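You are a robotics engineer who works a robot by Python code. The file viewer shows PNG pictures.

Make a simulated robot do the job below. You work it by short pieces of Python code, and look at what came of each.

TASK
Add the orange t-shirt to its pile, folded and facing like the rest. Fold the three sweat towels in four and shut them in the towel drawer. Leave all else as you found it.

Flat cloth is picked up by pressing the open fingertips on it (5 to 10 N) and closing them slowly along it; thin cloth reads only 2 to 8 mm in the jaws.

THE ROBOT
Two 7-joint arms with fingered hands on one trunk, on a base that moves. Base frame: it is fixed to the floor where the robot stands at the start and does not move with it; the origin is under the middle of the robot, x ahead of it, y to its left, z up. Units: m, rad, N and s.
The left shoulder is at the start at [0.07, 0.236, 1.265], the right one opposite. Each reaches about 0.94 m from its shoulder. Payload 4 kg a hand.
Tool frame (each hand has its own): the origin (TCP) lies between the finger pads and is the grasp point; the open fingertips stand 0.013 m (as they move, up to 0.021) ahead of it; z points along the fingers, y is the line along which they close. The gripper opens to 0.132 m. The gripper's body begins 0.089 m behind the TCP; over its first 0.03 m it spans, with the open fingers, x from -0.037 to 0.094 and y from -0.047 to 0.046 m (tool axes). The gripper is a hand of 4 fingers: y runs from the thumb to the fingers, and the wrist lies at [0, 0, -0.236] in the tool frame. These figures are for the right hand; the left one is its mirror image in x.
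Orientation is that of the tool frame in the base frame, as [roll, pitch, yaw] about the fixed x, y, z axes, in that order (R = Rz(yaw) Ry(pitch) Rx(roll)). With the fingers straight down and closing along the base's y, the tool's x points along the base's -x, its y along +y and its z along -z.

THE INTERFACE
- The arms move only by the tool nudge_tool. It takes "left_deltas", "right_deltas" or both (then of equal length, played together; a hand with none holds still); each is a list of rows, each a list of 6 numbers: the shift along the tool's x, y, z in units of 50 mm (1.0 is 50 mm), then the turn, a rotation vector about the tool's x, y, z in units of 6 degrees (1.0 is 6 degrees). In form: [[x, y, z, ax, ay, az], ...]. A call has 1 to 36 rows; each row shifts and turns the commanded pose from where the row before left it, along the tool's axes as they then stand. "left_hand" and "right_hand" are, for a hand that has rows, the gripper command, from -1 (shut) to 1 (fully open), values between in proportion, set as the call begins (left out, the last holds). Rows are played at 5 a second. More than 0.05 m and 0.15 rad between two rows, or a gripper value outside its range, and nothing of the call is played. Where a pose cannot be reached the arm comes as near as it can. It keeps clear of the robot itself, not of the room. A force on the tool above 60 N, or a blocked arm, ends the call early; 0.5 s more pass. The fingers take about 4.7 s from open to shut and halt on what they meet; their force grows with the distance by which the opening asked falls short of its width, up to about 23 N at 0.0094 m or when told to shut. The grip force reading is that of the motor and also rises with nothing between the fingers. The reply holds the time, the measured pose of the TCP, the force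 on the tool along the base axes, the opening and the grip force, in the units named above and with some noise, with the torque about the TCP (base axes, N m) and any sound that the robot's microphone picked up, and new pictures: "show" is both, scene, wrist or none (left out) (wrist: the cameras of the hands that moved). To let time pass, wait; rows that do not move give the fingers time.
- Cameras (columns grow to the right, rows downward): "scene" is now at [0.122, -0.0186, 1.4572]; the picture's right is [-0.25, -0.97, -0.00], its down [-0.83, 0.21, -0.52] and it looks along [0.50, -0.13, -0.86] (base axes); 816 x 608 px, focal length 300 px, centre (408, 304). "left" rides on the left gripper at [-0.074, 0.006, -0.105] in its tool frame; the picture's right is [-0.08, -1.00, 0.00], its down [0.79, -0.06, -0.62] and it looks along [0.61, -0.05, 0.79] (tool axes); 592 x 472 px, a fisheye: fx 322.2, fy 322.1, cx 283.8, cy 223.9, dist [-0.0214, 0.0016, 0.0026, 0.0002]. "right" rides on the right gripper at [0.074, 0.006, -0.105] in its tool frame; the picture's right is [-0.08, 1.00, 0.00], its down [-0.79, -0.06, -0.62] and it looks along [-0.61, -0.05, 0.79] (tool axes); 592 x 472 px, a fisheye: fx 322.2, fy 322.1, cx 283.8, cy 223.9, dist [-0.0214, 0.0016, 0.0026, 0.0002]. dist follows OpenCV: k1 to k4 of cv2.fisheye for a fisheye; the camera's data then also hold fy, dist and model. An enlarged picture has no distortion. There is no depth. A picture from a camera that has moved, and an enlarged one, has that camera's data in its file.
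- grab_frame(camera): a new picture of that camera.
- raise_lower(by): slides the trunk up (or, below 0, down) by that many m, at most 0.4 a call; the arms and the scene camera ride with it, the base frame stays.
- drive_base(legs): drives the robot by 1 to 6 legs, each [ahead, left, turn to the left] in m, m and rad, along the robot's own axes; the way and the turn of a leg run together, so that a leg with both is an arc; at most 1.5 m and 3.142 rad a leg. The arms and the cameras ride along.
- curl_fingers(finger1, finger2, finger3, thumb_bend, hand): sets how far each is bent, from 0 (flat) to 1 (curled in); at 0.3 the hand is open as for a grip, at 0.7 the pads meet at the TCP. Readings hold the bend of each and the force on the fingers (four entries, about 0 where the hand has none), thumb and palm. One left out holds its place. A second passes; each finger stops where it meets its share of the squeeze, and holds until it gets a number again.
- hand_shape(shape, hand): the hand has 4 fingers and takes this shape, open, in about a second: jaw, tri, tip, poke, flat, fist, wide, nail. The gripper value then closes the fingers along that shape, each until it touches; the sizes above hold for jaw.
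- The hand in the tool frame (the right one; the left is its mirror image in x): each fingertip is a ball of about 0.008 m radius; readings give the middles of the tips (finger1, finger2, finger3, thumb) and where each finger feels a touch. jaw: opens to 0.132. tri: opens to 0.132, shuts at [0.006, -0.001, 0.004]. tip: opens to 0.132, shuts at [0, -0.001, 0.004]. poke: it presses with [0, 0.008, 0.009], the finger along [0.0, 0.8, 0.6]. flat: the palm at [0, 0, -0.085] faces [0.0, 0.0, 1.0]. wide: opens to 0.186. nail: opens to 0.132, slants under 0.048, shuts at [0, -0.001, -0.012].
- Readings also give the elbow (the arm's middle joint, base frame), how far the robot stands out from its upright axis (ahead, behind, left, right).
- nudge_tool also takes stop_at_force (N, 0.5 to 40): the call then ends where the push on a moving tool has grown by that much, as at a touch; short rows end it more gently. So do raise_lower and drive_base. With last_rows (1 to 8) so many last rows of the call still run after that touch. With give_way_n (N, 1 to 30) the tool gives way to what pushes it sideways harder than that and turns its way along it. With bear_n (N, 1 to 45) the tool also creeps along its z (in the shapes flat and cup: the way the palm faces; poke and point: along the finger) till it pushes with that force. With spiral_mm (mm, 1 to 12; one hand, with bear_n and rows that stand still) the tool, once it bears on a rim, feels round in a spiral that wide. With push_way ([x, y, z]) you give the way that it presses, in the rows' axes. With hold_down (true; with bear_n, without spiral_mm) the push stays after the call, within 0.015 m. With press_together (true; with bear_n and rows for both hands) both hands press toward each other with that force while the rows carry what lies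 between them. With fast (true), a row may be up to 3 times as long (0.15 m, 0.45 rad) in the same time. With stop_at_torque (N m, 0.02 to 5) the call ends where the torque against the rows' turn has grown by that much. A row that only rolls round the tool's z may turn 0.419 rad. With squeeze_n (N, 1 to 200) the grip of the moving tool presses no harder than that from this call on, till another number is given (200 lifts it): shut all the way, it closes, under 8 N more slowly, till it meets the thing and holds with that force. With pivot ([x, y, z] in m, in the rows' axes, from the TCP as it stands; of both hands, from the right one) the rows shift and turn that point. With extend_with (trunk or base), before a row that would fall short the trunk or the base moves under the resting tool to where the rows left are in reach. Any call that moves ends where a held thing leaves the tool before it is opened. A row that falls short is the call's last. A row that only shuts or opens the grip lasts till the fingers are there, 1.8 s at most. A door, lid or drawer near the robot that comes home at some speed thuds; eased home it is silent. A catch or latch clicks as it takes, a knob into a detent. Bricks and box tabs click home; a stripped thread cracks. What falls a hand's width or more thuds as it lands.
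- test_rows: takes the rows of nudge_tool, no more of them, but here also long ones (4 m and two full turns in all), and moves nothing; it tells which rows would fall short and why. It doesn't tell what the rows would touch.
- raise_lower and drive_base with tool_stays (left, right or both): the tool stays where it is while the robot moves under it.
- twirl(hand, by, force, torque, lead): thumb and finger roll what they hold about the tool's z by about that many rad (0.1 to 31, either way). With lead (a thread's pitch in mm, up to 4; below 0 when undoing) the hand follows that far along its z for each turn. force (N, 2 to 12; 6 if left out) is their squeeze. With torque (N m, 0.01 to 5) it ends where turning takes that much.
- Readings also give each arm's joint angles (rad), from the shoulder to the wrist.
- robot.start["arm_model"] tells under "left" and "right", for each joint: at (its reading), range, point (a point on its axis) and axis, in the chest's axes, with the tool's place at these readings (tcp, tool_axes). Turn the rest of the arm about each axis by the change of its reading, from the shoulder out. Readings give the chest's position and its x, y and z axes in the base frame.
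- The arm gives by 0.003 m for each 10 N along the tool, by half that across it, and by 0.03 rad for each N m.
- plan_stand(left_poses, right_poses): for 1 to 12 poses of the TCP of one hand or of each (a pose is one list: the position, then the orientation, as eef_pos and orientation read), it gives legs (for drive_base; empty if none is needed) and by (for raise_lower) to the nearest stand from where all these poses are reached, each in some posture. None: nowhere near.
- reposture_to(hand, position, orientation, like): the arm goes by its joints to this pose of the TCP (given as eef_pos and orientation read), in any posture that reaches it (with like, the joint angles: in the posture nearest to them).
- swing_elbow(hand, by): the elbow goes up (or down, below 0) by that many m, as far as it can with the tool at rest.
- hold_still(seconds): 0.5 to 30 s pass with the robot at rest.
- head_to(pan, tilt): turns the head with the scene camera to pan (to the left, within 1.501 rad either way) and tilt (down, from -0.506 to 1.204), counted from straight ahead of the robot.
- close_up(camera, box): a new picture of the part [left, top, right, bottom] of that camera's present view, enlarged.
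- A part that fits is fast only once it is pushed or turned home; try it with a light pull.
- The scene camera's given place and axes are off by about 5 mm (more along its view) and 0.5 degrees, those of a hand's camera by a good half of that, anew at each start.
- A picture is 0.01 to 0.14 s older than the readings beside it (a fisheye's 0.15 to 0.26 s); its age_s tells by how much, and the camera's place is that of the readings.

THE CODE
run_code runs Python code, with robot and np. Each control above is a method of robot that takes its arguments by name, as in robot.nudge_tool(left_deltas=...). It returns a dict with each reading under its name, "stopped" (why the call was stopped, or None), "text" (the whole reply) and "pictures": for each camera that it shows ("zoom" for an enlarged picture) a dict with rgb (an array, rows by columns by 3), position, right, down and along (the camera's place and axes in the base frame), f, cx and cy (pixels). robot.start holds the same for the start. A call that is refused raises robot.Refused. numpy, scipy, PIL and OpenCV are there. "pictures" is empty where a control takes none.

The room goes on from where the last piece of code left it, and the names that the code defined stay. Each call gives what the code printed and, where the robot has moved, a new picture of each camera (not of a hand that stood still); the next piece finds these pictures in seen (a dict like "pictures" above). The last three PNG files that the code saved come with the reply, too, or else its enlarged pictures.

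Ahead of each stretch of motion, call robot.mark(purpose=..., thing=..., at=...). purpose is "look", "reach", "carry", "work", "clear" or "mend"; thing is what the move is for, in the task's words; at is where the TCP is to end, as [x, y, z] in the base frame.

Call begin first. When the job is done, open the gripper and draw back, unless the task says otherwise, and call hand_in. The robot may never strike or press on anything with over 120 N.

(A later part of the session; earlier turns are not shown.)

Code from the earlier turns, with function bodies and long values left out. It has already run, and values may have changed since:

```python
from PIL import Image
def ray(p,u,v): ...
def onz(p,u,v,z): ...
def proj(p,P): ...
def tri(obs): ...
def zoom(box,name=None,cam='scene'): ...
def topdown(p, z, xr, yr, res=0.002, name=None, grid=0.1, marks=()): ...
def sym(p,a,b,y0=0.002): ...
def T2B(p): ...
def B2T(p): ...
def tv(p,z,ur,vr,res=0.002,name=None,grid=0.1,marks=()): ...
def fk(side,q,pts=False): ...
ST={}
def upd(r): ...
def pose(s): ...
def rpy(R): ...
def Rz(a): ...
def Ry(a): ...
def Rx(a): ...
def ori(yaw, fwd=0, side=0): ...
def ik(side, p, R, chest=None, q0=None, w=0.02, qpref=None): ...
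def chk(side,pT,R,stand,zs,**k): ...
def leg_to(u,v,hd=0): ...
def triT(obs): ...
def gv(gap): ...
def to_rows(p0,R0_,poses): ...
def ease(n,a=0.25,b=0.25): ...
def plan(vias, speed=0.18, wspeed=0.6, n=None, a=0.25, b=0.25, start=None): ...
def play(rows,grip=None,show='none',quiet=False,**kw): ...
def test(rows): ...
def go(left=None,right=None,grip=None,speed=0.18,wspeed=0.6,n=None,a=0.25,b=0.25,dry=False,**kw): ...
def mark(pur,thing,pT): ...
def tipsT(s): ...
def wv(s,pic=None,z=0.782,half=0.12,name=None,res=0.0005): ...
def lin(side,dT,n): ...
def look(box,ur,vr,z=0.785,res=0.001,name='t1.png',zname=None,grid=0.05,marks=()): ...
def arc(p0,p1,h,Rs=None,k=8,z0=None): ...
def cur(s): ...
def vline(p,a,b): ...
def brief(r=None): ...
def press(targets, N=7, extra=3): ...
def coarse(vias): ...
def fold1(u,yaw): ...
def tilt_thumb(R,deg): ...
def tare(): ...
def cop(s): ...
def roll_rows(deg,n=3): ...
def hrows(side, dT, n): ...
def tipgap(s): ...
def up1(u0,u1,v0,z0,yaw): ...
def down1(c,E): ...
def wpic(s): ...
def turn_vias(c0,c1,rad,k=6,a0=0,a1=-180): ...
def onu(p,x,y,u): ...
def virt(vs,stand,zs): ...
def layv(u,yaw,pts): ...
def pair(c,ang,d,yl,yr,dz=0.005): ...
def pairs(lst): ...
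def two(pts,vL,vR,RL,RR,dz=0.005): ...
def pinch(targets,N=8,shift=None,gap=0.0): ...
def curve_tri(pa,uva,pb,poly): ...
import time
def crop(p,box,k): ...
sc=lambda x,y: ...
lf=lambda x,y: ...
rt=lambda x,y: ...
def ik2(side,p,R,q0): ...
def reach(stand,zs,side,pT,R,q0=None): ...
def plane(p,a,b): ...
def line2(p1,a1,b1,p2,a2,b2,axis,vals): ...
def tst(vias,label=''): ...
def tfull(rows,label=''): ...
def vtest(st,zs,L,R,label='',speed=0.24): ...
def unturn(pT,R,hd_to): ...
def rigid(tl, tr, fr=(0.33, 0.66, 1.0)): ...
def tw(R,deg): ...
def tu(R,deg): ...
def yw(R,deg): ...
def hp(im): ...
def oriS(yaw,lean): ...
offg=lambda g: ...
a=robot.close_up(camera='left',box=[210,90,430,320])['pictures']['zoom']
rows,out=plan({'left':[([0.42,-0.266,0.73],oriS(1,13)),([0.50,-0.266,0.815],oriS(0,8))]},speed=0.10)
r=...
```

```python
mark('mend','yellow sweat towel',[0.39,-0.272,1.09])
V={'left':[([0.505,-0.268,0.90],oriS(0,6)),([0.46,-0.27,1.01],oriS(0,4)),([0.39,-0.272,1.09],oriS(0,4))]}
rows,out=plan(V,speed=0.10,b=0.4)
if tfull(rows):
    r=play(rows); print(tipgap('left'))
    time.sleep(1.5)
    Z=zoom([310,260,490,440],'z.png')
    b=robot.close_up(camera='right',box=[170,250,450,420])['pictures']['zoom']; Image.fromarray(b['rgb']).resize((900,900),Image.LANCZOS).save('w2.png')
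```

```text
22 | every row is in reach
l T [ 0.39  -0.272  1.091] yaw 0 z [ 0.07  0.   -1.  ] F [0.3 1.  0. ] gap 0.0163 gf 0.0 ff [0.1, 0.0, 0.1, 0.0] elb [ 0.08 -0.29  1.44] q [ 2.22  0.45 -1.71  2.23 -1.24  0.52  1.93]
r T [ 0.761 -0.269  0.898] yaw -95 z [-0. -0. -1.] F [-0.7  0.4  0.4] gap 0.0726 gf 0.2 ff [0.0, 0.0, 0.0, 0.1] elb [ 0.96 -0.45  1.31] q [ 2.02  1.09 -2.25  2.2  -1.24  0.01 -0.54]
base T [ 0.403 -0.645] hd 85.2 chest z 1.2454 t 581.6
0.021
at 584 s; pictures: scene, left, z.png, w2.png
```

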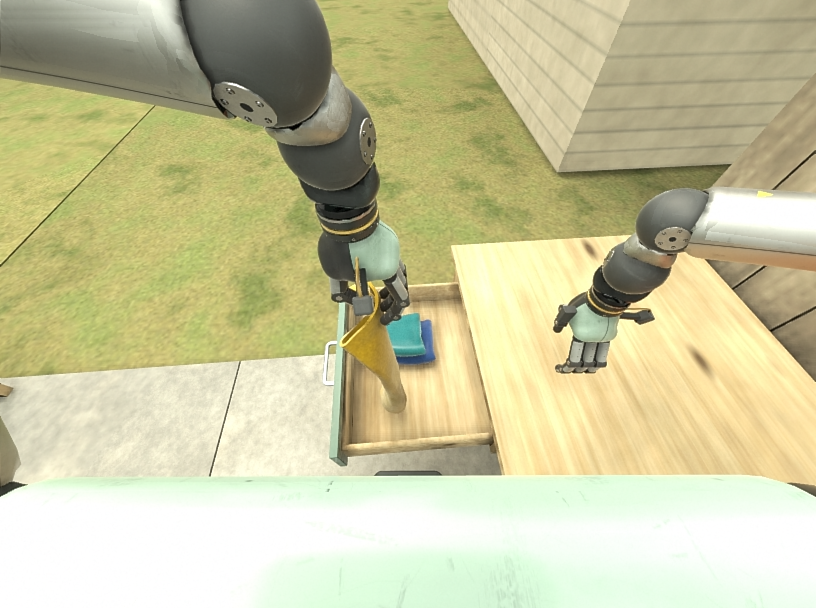

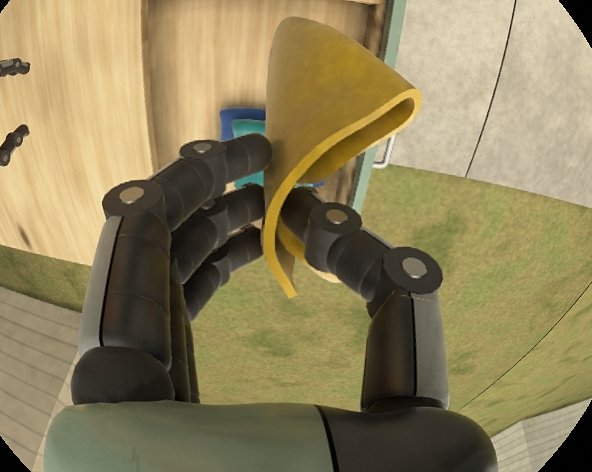

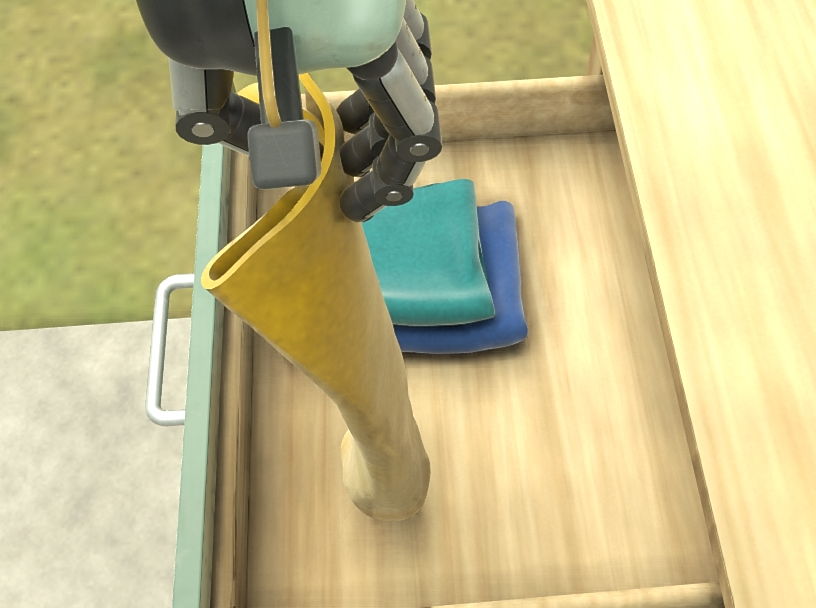

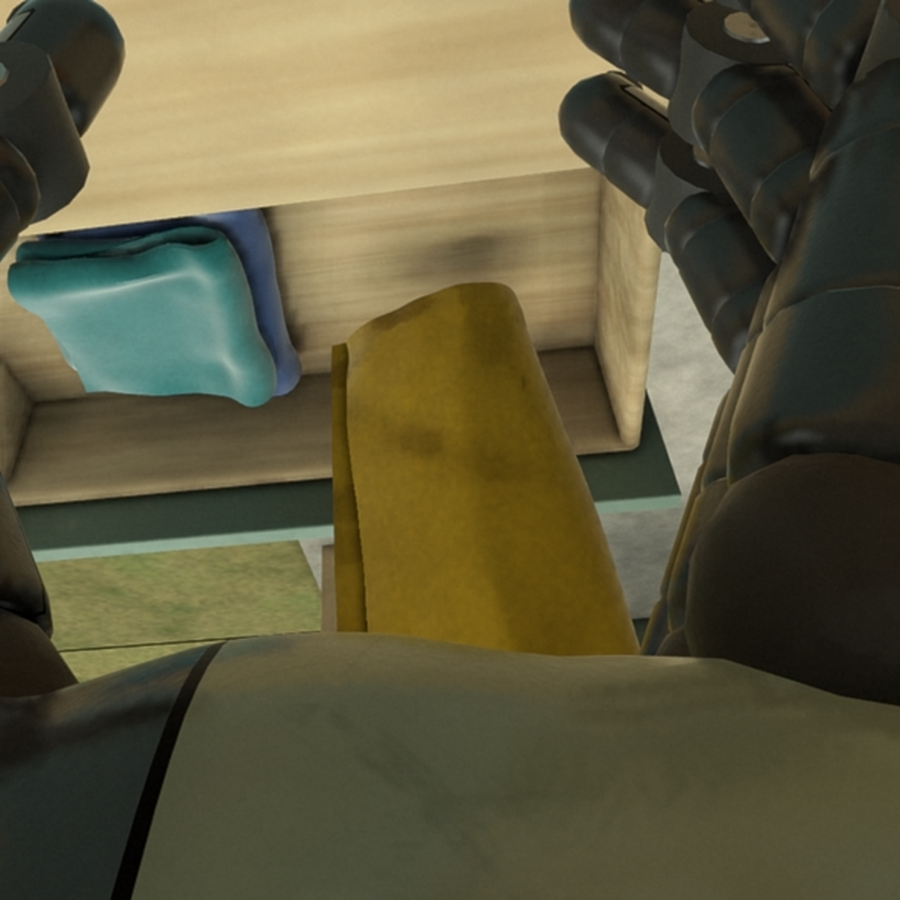

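```python
k=592/900
for xy in [(333,346),(348,345),(420,305),(490,284),(517,300),(337,630),(365,630),(638,650)]: print(xy,onu(b,xy[0]*k,xy[1]*k,0.39).round(3))
print('tube bottom',[B2T(onz(Z,*xy,0.70)).round(3) for xy in [(385,521),(342,470),(430,470)]])
print('near top corner',triT([(Z,207,282),(wpic('left'),418,95)]))
```

```text
(333, 346) [ 0.39  -0.198  0.691]
(348, 345) [ 0.39  -0.208  0.692]
(420, 305) [ 0.39  -0.256  0.667]
(490, 284) [ 0.39  -0.304  0.656]
(517, 300) [ 0.39  -0.32   0.671]
(337, 630) [ 0.39  -0.202  0.853]
(365, 630) [ 0.39  -0.216  0.854]
(638, 650) [ 0.39  -0.342  0.869]
tube bottom [array([ 0.398, -0.315,  0.7  ]), array([ 0.369, -0.276,  0.7  ]), array([ 0.433, -0.281,  0.7  ])]
near top corner (array([ 0.3433, -0.3215,  1.0807]), array([0.0017, 0.0017]))
at 584 s; pictures: none, as the robot has not moved
```

```python
mark('mend','yellow sweat towel',[0.592,-0.272,0.838])
pts=[(0.35,1.072),(0.337,1.049),(0.372,1.031),(0.432,1.0),(0.515,0.92),(0.592,0.838)]
V={'left':[([u,-0.272,z],oriS(0,4)) for u,z in pts]}
rows,out=plan(V,speed=0.095,b=0.3)
if tfull(rows):
    r=play(rows); print(tipgap('left'))
    p,Z=look(None,(0.3,0.62),(-0.39,-0.13),z=0.652,res=0.0005,zname='z.png')
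```

```text
29 | every row is in reach
l T [ 0.591 -0.273  0.837] yaw 0 z [ 0.07  0.   -1.  ] F [0.4 1.1 0.6] gap 0.0163 gf 0.1 ff [0.1, 0.1, 0.0, 0.1] elb [ 0.32 -0.24  1.28] q [ 1.71 -0.25 -2.01  1.6  -1.03  0.09  1.93]
r T [ 0.761 -0.269  0.898] yaw -95 z [-0. -0. -1.] F [-0.6  0.5  0.6] gap 0.0726 gf 0.0 ff [0.0, 0.0, 0.0, 0.0] elb [ 0.96 -0.45  1.31] q [ 2.02  1.09 -2.24  2.2  -1.24  0.01 -0.53]
base T [ 0.403 -0.645] hd 85.2 chest z 1.2454 t 590.4
0.021
at 591 s; pictures: scene, left, z.png, t1.png
```

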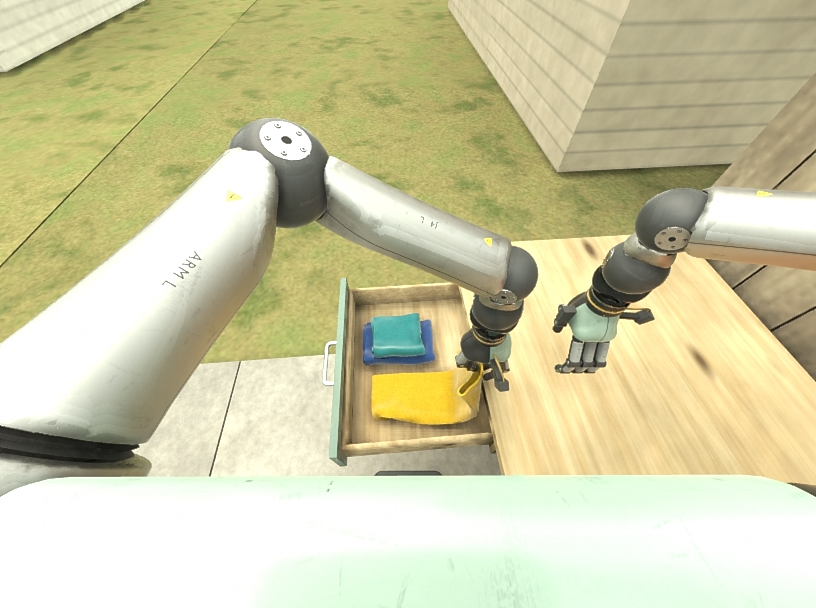

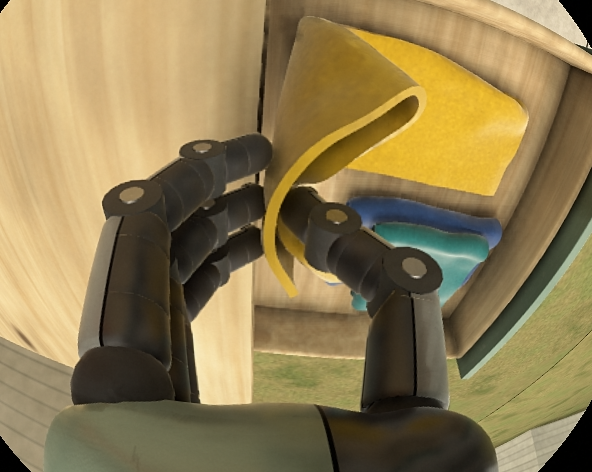

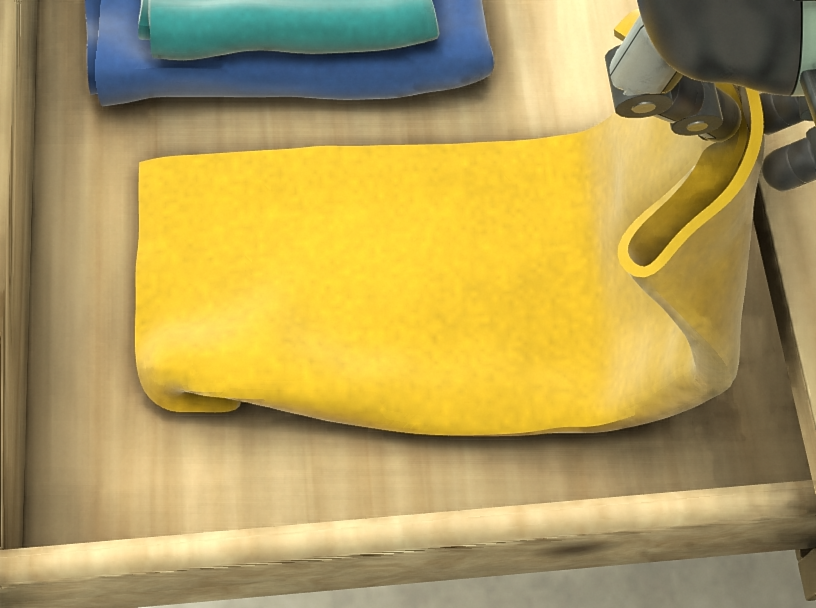

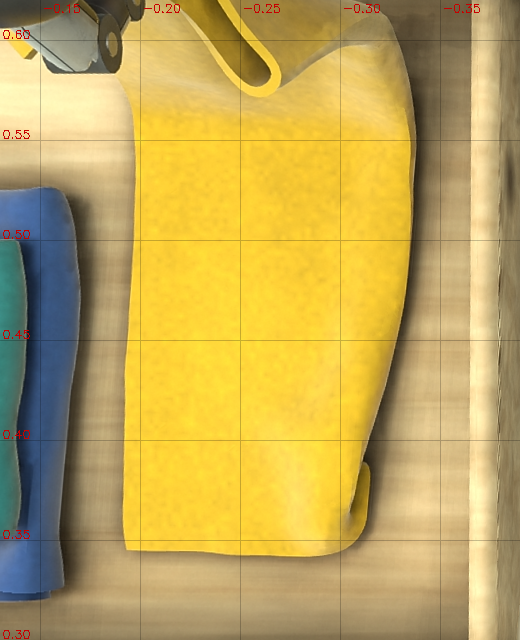

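```python
mark('mend','yellow sweat towel',[0.322,-0.272,1.105])
pts=[(0.53,0.92),(0.44,1.04),(0.375,1.105),(0.322,1.105)]
V={'left':[([u,-0.272,z],oriS(0,4)) for u,z in pts]}
rows,out=plan(V,speed=0.12,b=0.45)
if tfull(rows):
    r=play(rows); print(tipgap('left'))
    time.sleep(2.0)
    Z=zoom([290,260,470,440],'z.png')
    b=robot.close_up(camera='right',box=[170,250,450,420])['pictures']['zoom']; Image.fromarray(b['rgb']).resize((900,900),Image.LANCZOS).save('w2.png')
```

```text
24 | every row is in reach
l T [ 0.322 -0.27   1.104] yaw 0 z [ 0.07 -0.01 -1.  ] F [0.3 1.  0.2] gap 0.0163 gf 0.0 ff [0.0, 0.0, 0.0, 0.0] elb [ 0.01 -0.33  1.45] q [ 2.34  0.65 -1.81  2.32 -1.23  0.59  1.81]
r T [ 0.761 -0.27   0.899] yaw -95 z [ 0. -0. -1.] F [-0.7  0.3  0.5] gap 0.0726 gf 0.1 ff [0.0, 0.0, 0.1, 0.1] elb [ 0.96 -0.45  1.31] q [ 2.02  1.09 -2.25  2.2  -1.24  0.01 -0.54]
base T [ 0.403 -0.645] hd 85.2 chest z 1.2465 t 595.9
0.021
at 599 s; pictures: scene, left, z.png, w2.png
```

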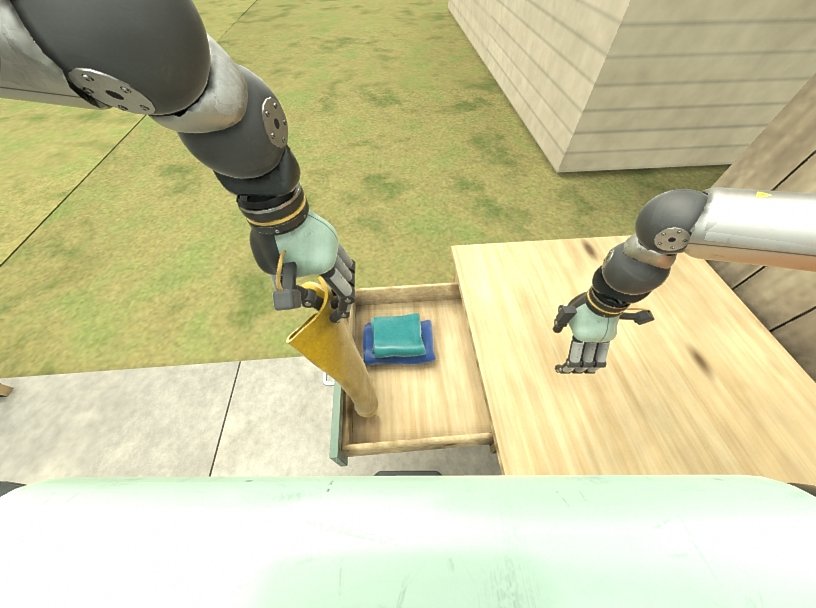

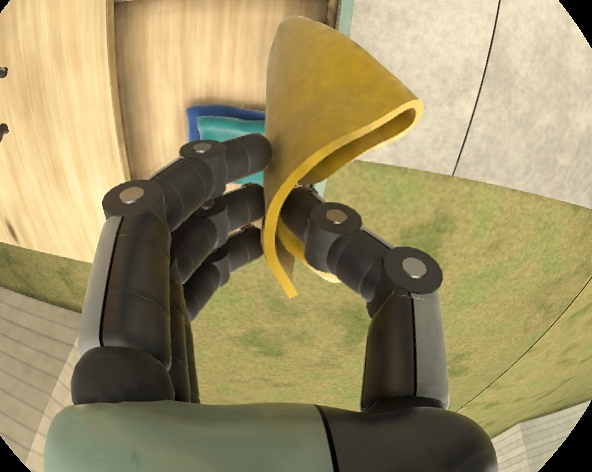

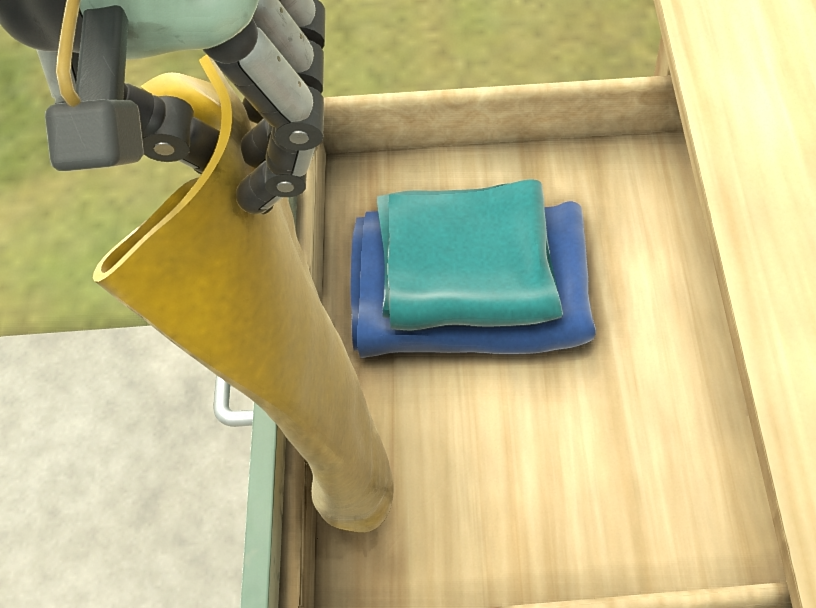

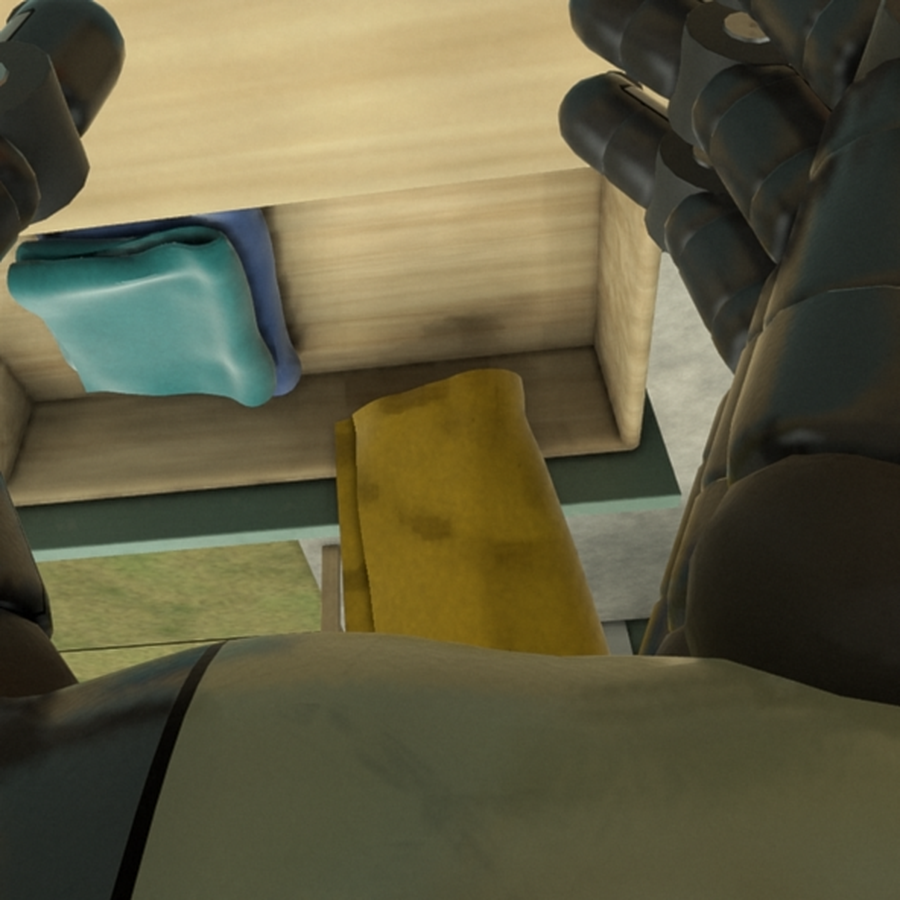

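```python
k=592/900
low=triT([(Z,378,524),(b,500*k,370*k)]); print(low,[onu(b,490*k,370*k,uu).round(3) for uu in(0.345,0.36)],onu(b,345*k,420*k,0.325).round(3))
```

```text
(array([ 0.3427, -0.3062,  0.6889]), array([0.003, 0.003])) [array([ 0.345, -0.297,  0.691]), array([ 0.36 , -0.296,  0.701])] [ 0.325 -0.195  0.705]
at 599 s; pictures: none, as the robot has not moved
```

```python
mark('mend','yellow sweat towel',[0.597,-0.272,0.843])
pts=[(0.332,1.077),(0.35,1.058),(0.40,1.043),(0.452,1.014),(0.522,0.938),(0.597,0.843)]
V={'left':[([u,-0.272,z],oriS(0,4)) for u,z in pts]}
rows,out=plan(V,speed=0.09,b=0.3)
if tfull(rows):
    r=play(rows); print(tipgap('left'))
    p,Z=look(None,(0.3,0.62),(-0.39,-0.13),z=0.652,res=0.0005,zname='z.png')
```

```text
29 | every row is in reach
l T [ 0.597 -0.272  0.843] yaw 0 z [ 0.07  0.   -1.  ] F [0.1 1.  0.6] gap 0.0163 gf 0.0 ff [0.1, 0.0, 0.1, 0.1] elb [ 0.32 -0.25  1.29] q [ 1.76 -0.28 -2.05  1.59 -0.97  0.14  1.96]
r T [ 0.761 -0.269  0.898] yaw -95 z [ 0. -0. -1.] F [-0.7  0.3  0.6] gap 0.0726 gf 0.1 ff [0.0, 0.0, 0.0, 0.0] elb [ 0.96 -0.45  1.31] q [ 2.02  1.09 -2.25  2.2  -1.24  0.01 -0.53]
base T [ 0.403 -0.645] hd 85.2 chest z 1.2464 t 605.1
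0.021
at 606 s; pictures: scene, left, z.png, t1.png
```

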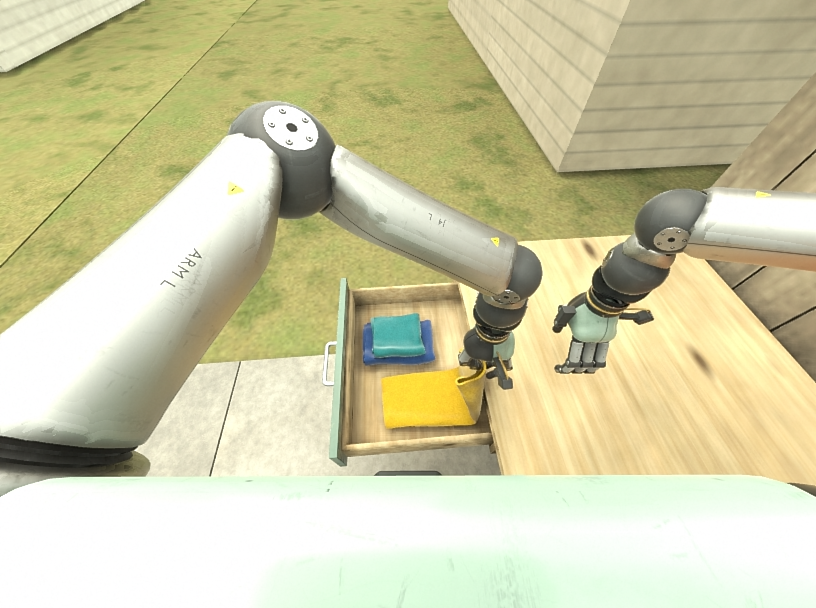

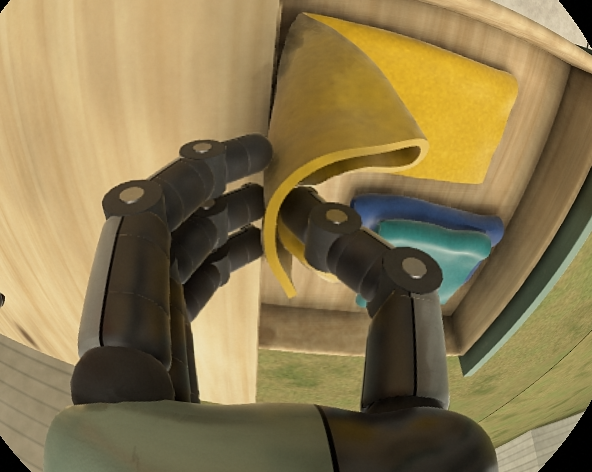

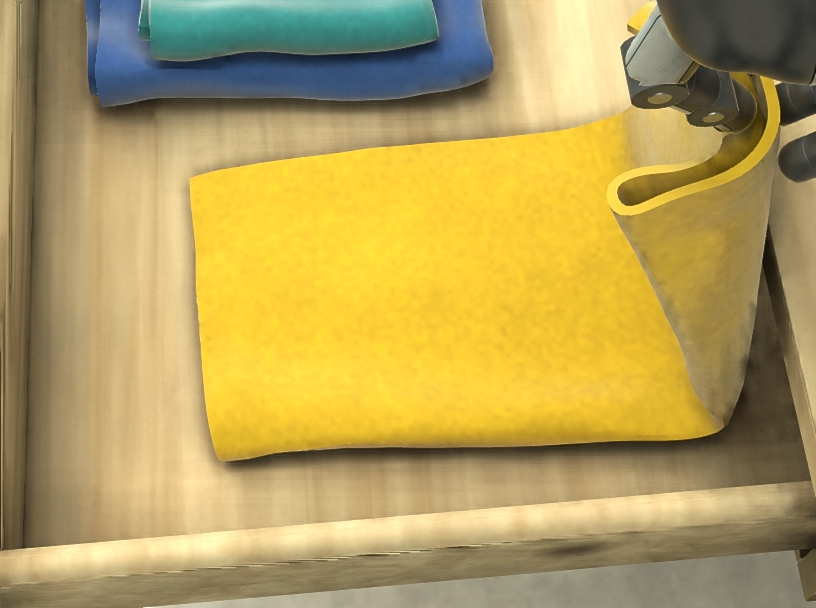

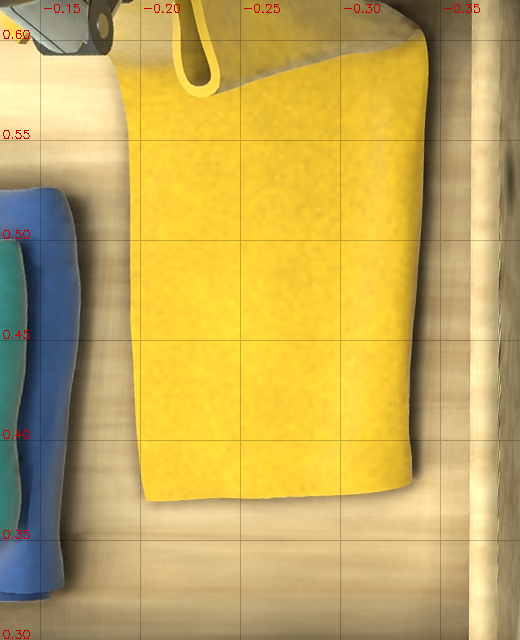

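```python
mark('work','yellow sweat towel',[0.409,-0.264,0.688])
V={'left':[([0.552,-0.269,0.805],oriS(10,7)),([0.492,-0.266,0.753],oriS(12,11)),([0.442,-0.264,0.71],oriS(7,14)),([0.411,-0.264,0.688],oriS(4,15))]}
rows,out=plan(V,speed=0.085,b=0.35)
if tfull(rows):
    r=play(rows); print(tipgap('left'))
    p,Z=look(None,(0.3,0.62),(-0.39,-0.13),z=0.66,res=0.0005,zname='z.png')
    wv('left',wpic('left'),z=0.658,half=0.1)
```

```text
20 | every row is in reach
l T [ 0.411 -0.263  0.688] yaw 4 z [ 0.26  0.02 -0.97] F [0.5 0.7 0.7] gap 0.0161 gf 0.1 ff [0.0, 0.1, 0.1, 0.0] elb [ 0.1  -0.23  1.15] q [ 1.35  0.38 -2.19  1.84 -0.65 -0.36  1.46]
r T [ 0.761 -0.269  0.898] yaw -95 z [ 0. -0. -1.] F [-0.7  0.4  0.6] gap 0.0726 gf 0.0 ff [0.0, 0.0, 0.0, 0.0] elb [ 0.96 -0.45  1.31] q [ 2.02  1.09 -2.25  2.2  -1.24  0.01 -0.53]
base T [ 0.403 -0.645] hd 85.2 chest z 1.2453 t 609.9
0.0194
at 610 s; pictures: scene, left, z.png, t1.png, left_td.png
```

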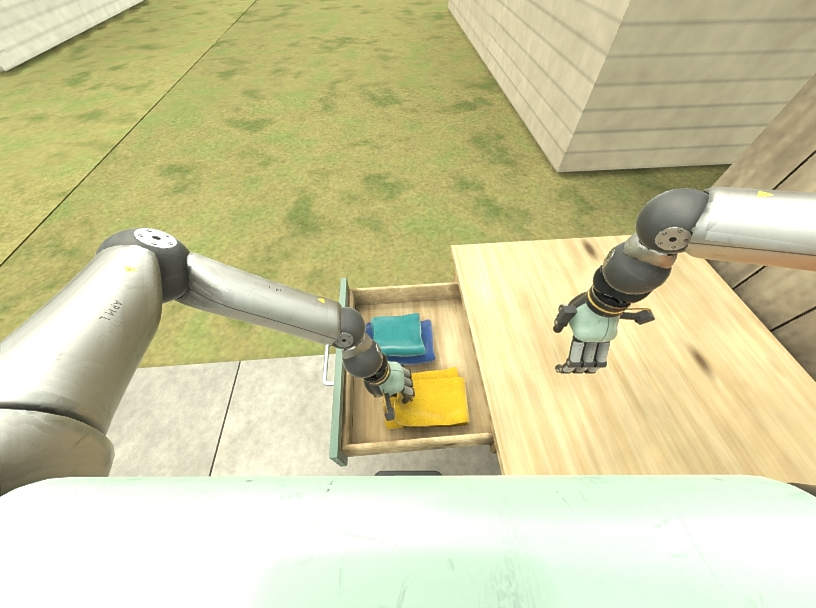

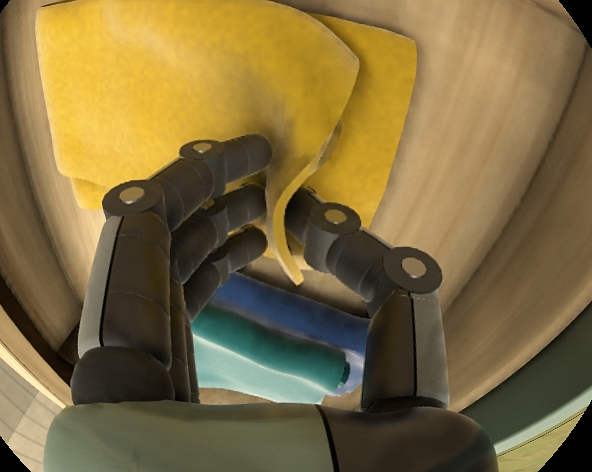

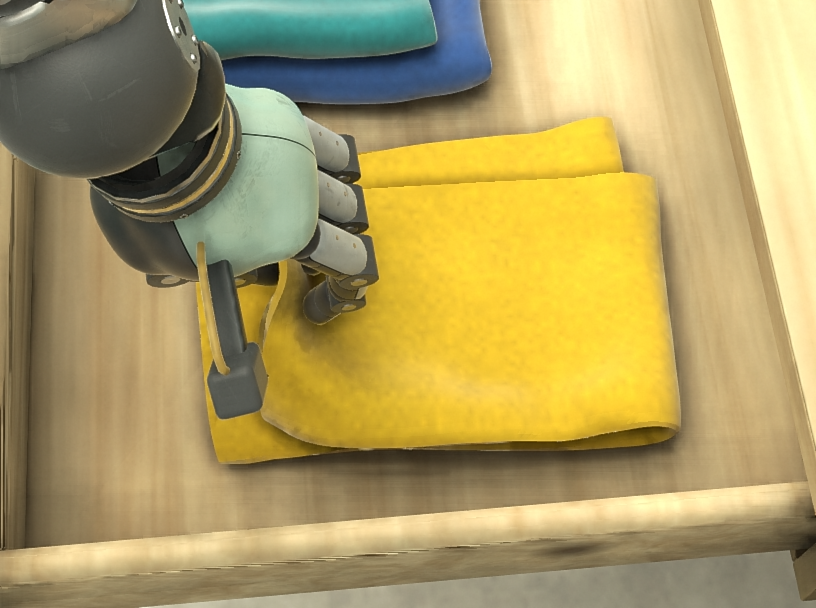

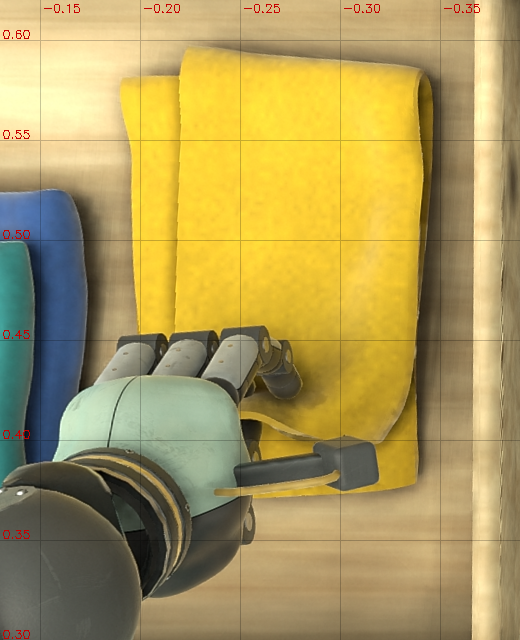

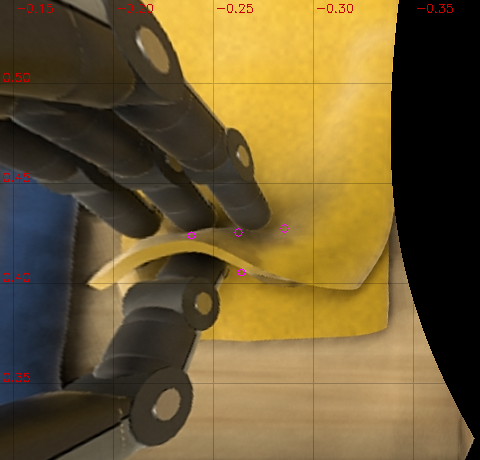

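```python
a=robot.close_up(camera='left',box=[230,0,440,300])['pictures']['zoom']; Image.fromarray(a['rgb']).resize((1000,1000),Image.LANCZOS).save('w.png')
Z=zoom([372,375,437,435],'z.png')
print(ST['left_fingertips'])
```

```text
[[-0.0231, 0.0135, 0.005], [0.0001, 0.0128, 0.0062], [0.0237, 0.0132, 0.005], [-0.0002, -0.0066, 0.0014]]
at 610 s; pictures: w.png, z.png
```

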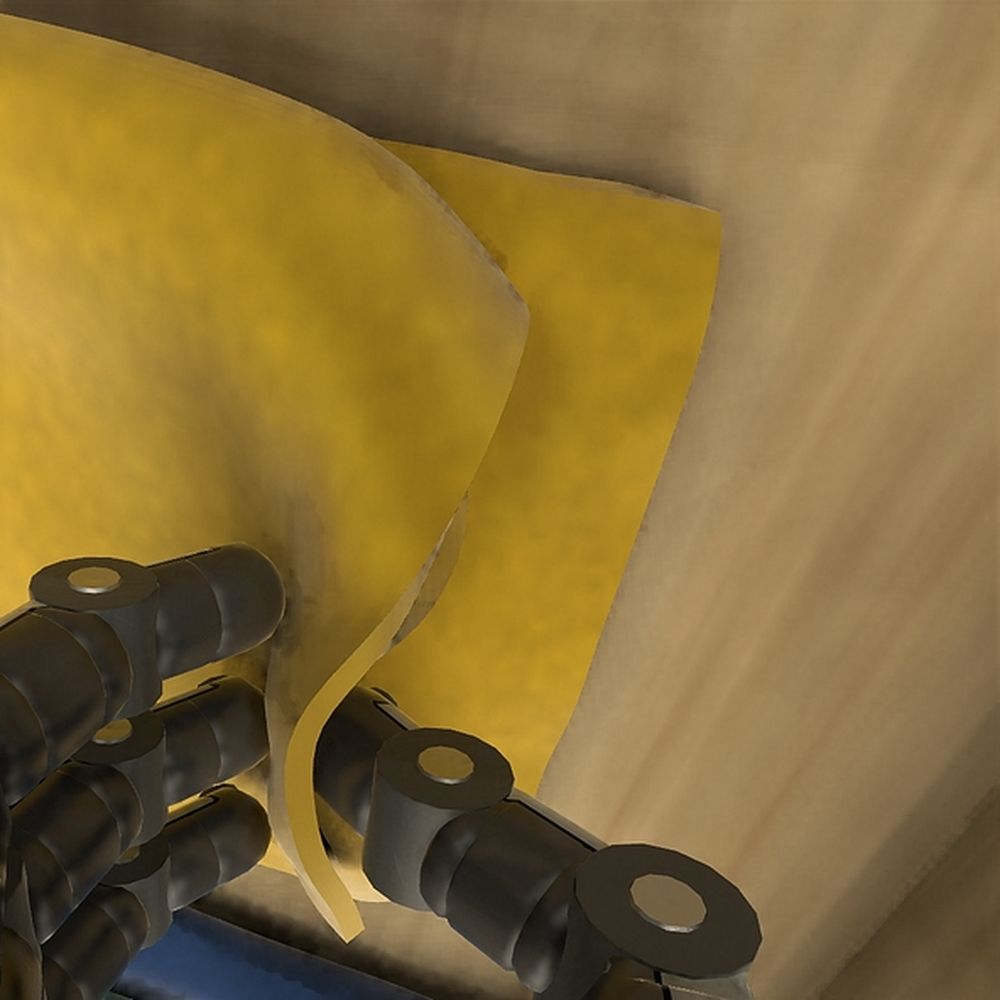

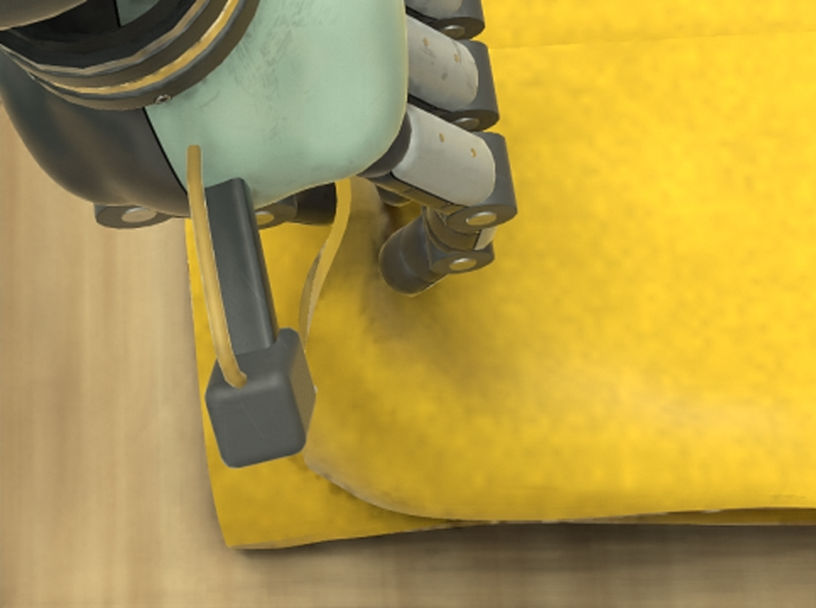

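```python
mark('work','yellow sweat towel',[0.393,-0.263,0.686])
V={'left':[([0.412,-0.272,0.716],oriS(-4,15)),([0.404,-0.286,0.722],oriS(-12,15)),([0.396,-0.277,0.702],oriS(-10,15)),([0.393,-0.263,0.686],oriS(-3,15))]}
rows,out=plan(V,speed=0.06,wspeed=0.4,b=0.3)
if tfull(rows):
    r=play(rows); print(tipgap('left'))
    p,Z=look(None,(0.3,0.62),(-0.39,-0.13),z=0.66,res=0.0005,zname='z.png')
    a=robot.close_up(camera='left',box=[230,0,440,300])['pictures']['zoom']; Image.fromarray(a['rgb']).resize((800,800),Image.LANCZOS).save('w.png')
```

```text
11 | every row is in reach
l T [ 0.393 -0.263  0.686] yaw -3 z [ 0.26 -0.01 -0.97] F [0.2 0.5 0.8] gap 0.0158 gf 0.1 ff [0.0, 0.0, 0.0, 0.0] elb [ 0.08 -0.24  1.15] q [ 1.32  0.44 -2.16  1.84 -0.67 -0.32  1.26]
r T [ 0.761 -0.269  0.898] yaw -95 z [ 0. -0. -1.] F [-0.8  0.4  0.6] gap 0.0726 gf 0.1 ff [0.0, 0.1, 0.0, 0.0] elb [ 0.96 -0.45  1.31] q [ 2.02  1.09 -2.25  2.2  -1.24  0.01 -0.54]
base T [ 0.403 -0.645] hd 85.2 chest z 1.2463 t 612.4
0.0194
at 613 s; pictures: scene, left, z.png, t1.png, w.png
```

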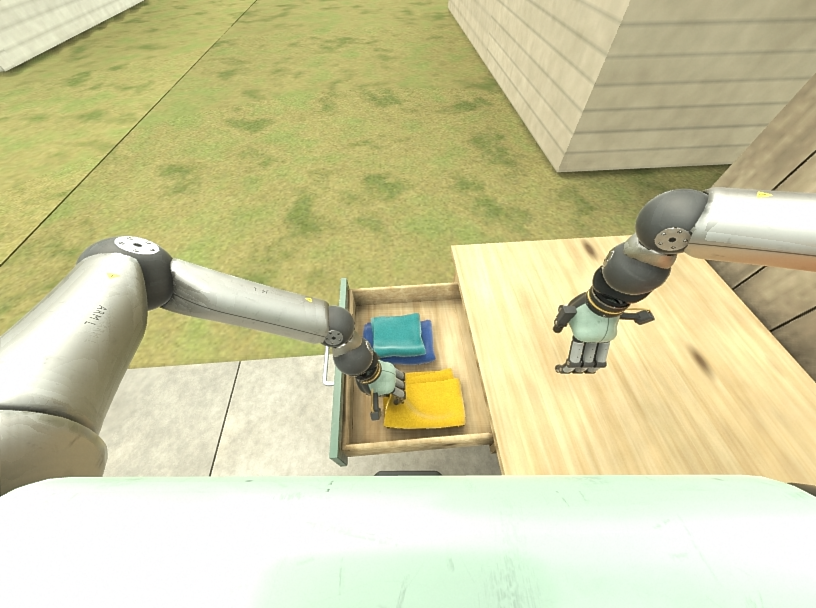

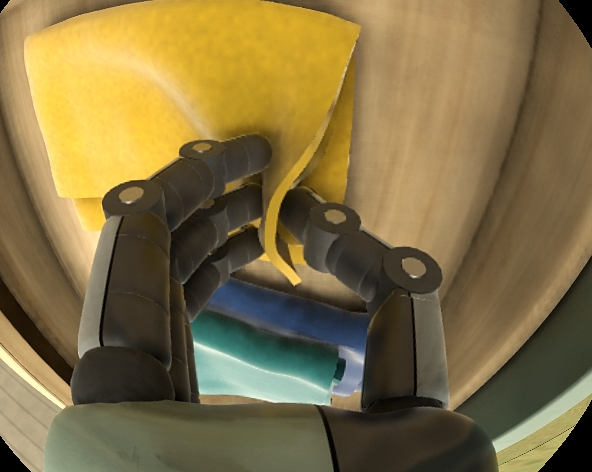

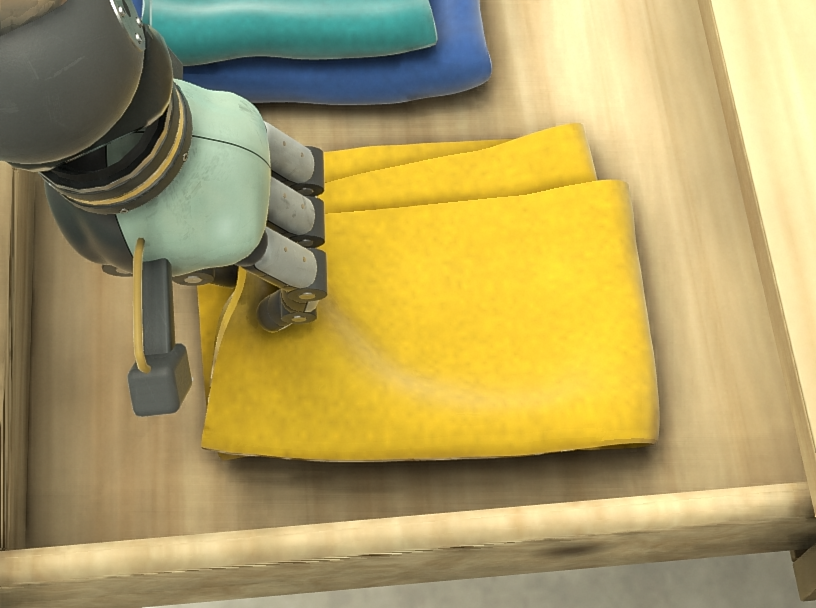

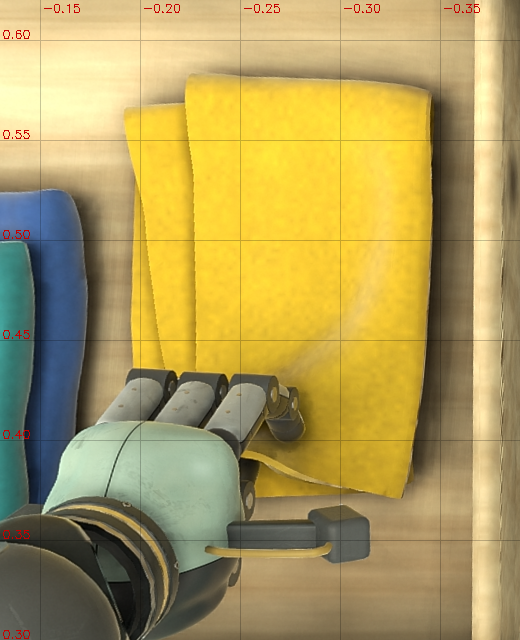

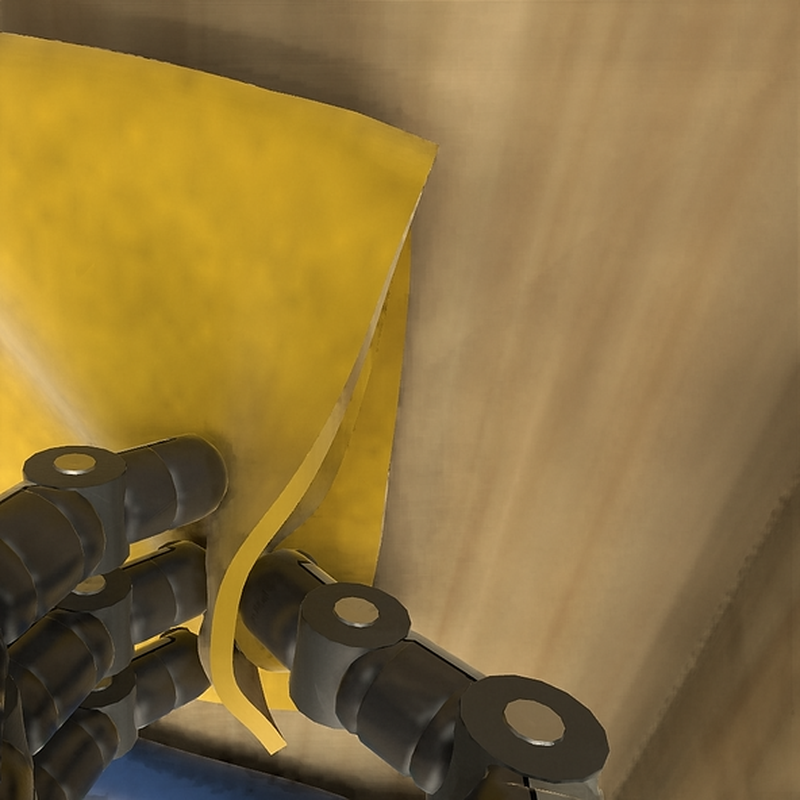

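```python
mark('clear','yellow sweat towel',[0.37,-0.255,0.83])
upd(robot.curl_fingers(thumb_bend=0.6,hand='left'))
V={'left':[([0.378,-0.263,0.689],None),([0.371,-0.262,0.712],oriS(-3,13)),([0.372,-0.258,0.77],oriS(-3,12)),([0.35,-0.25,0.835],oriS(-3,18))]}
rows,out=plan(V,speed=0.09,a=0.4)
if tfull(rows):
    r=play(rows)
    p,Z=look(None,(0.28,0.62),(-0.39,0.06),z=0.66,res=0.0006,zname='z.png')
    a=robot.close_up(camera='left',box=[80,0,380,260])['pictures']['zoom']; Image.fromarray(a['rgb']).resize((900,900),Image.LANCZOS).save('w.png')
```

```text
13 | every row is in reach
l T [ 0.35  -0.25   0.835] yaw -3 z [ 0.31 -0.02 -0.95] F [0.2 0.8 0.6] gap 0.0306 gf 0.2 ff [0.0, 0.1, 0.0, 0.0] elb [-0.01 -0.26  1.25] q [ 1.63  0.71 -2.06  2.18 -0.85 -0.17  1.38]
r T [ 0.761 -0.269  0.899] yaw -95 z [ 0. -0. -1.] F [-0.6  0.5  0.6] gap 0.0726 gf 0.0 ff [0.0, 0.1, 0.0, 0.1] elb [ 0.96 -0.45  1.31] q [ 2.02  1.09 -2.25  2.2  -1.24  0.01 -0.53]
base T [ 0.403 -0.645] hd 85.2 chest z 1.2453 t 617.3
at 617 s; pictures: scene, left, z.png, t1.png, w.png
```

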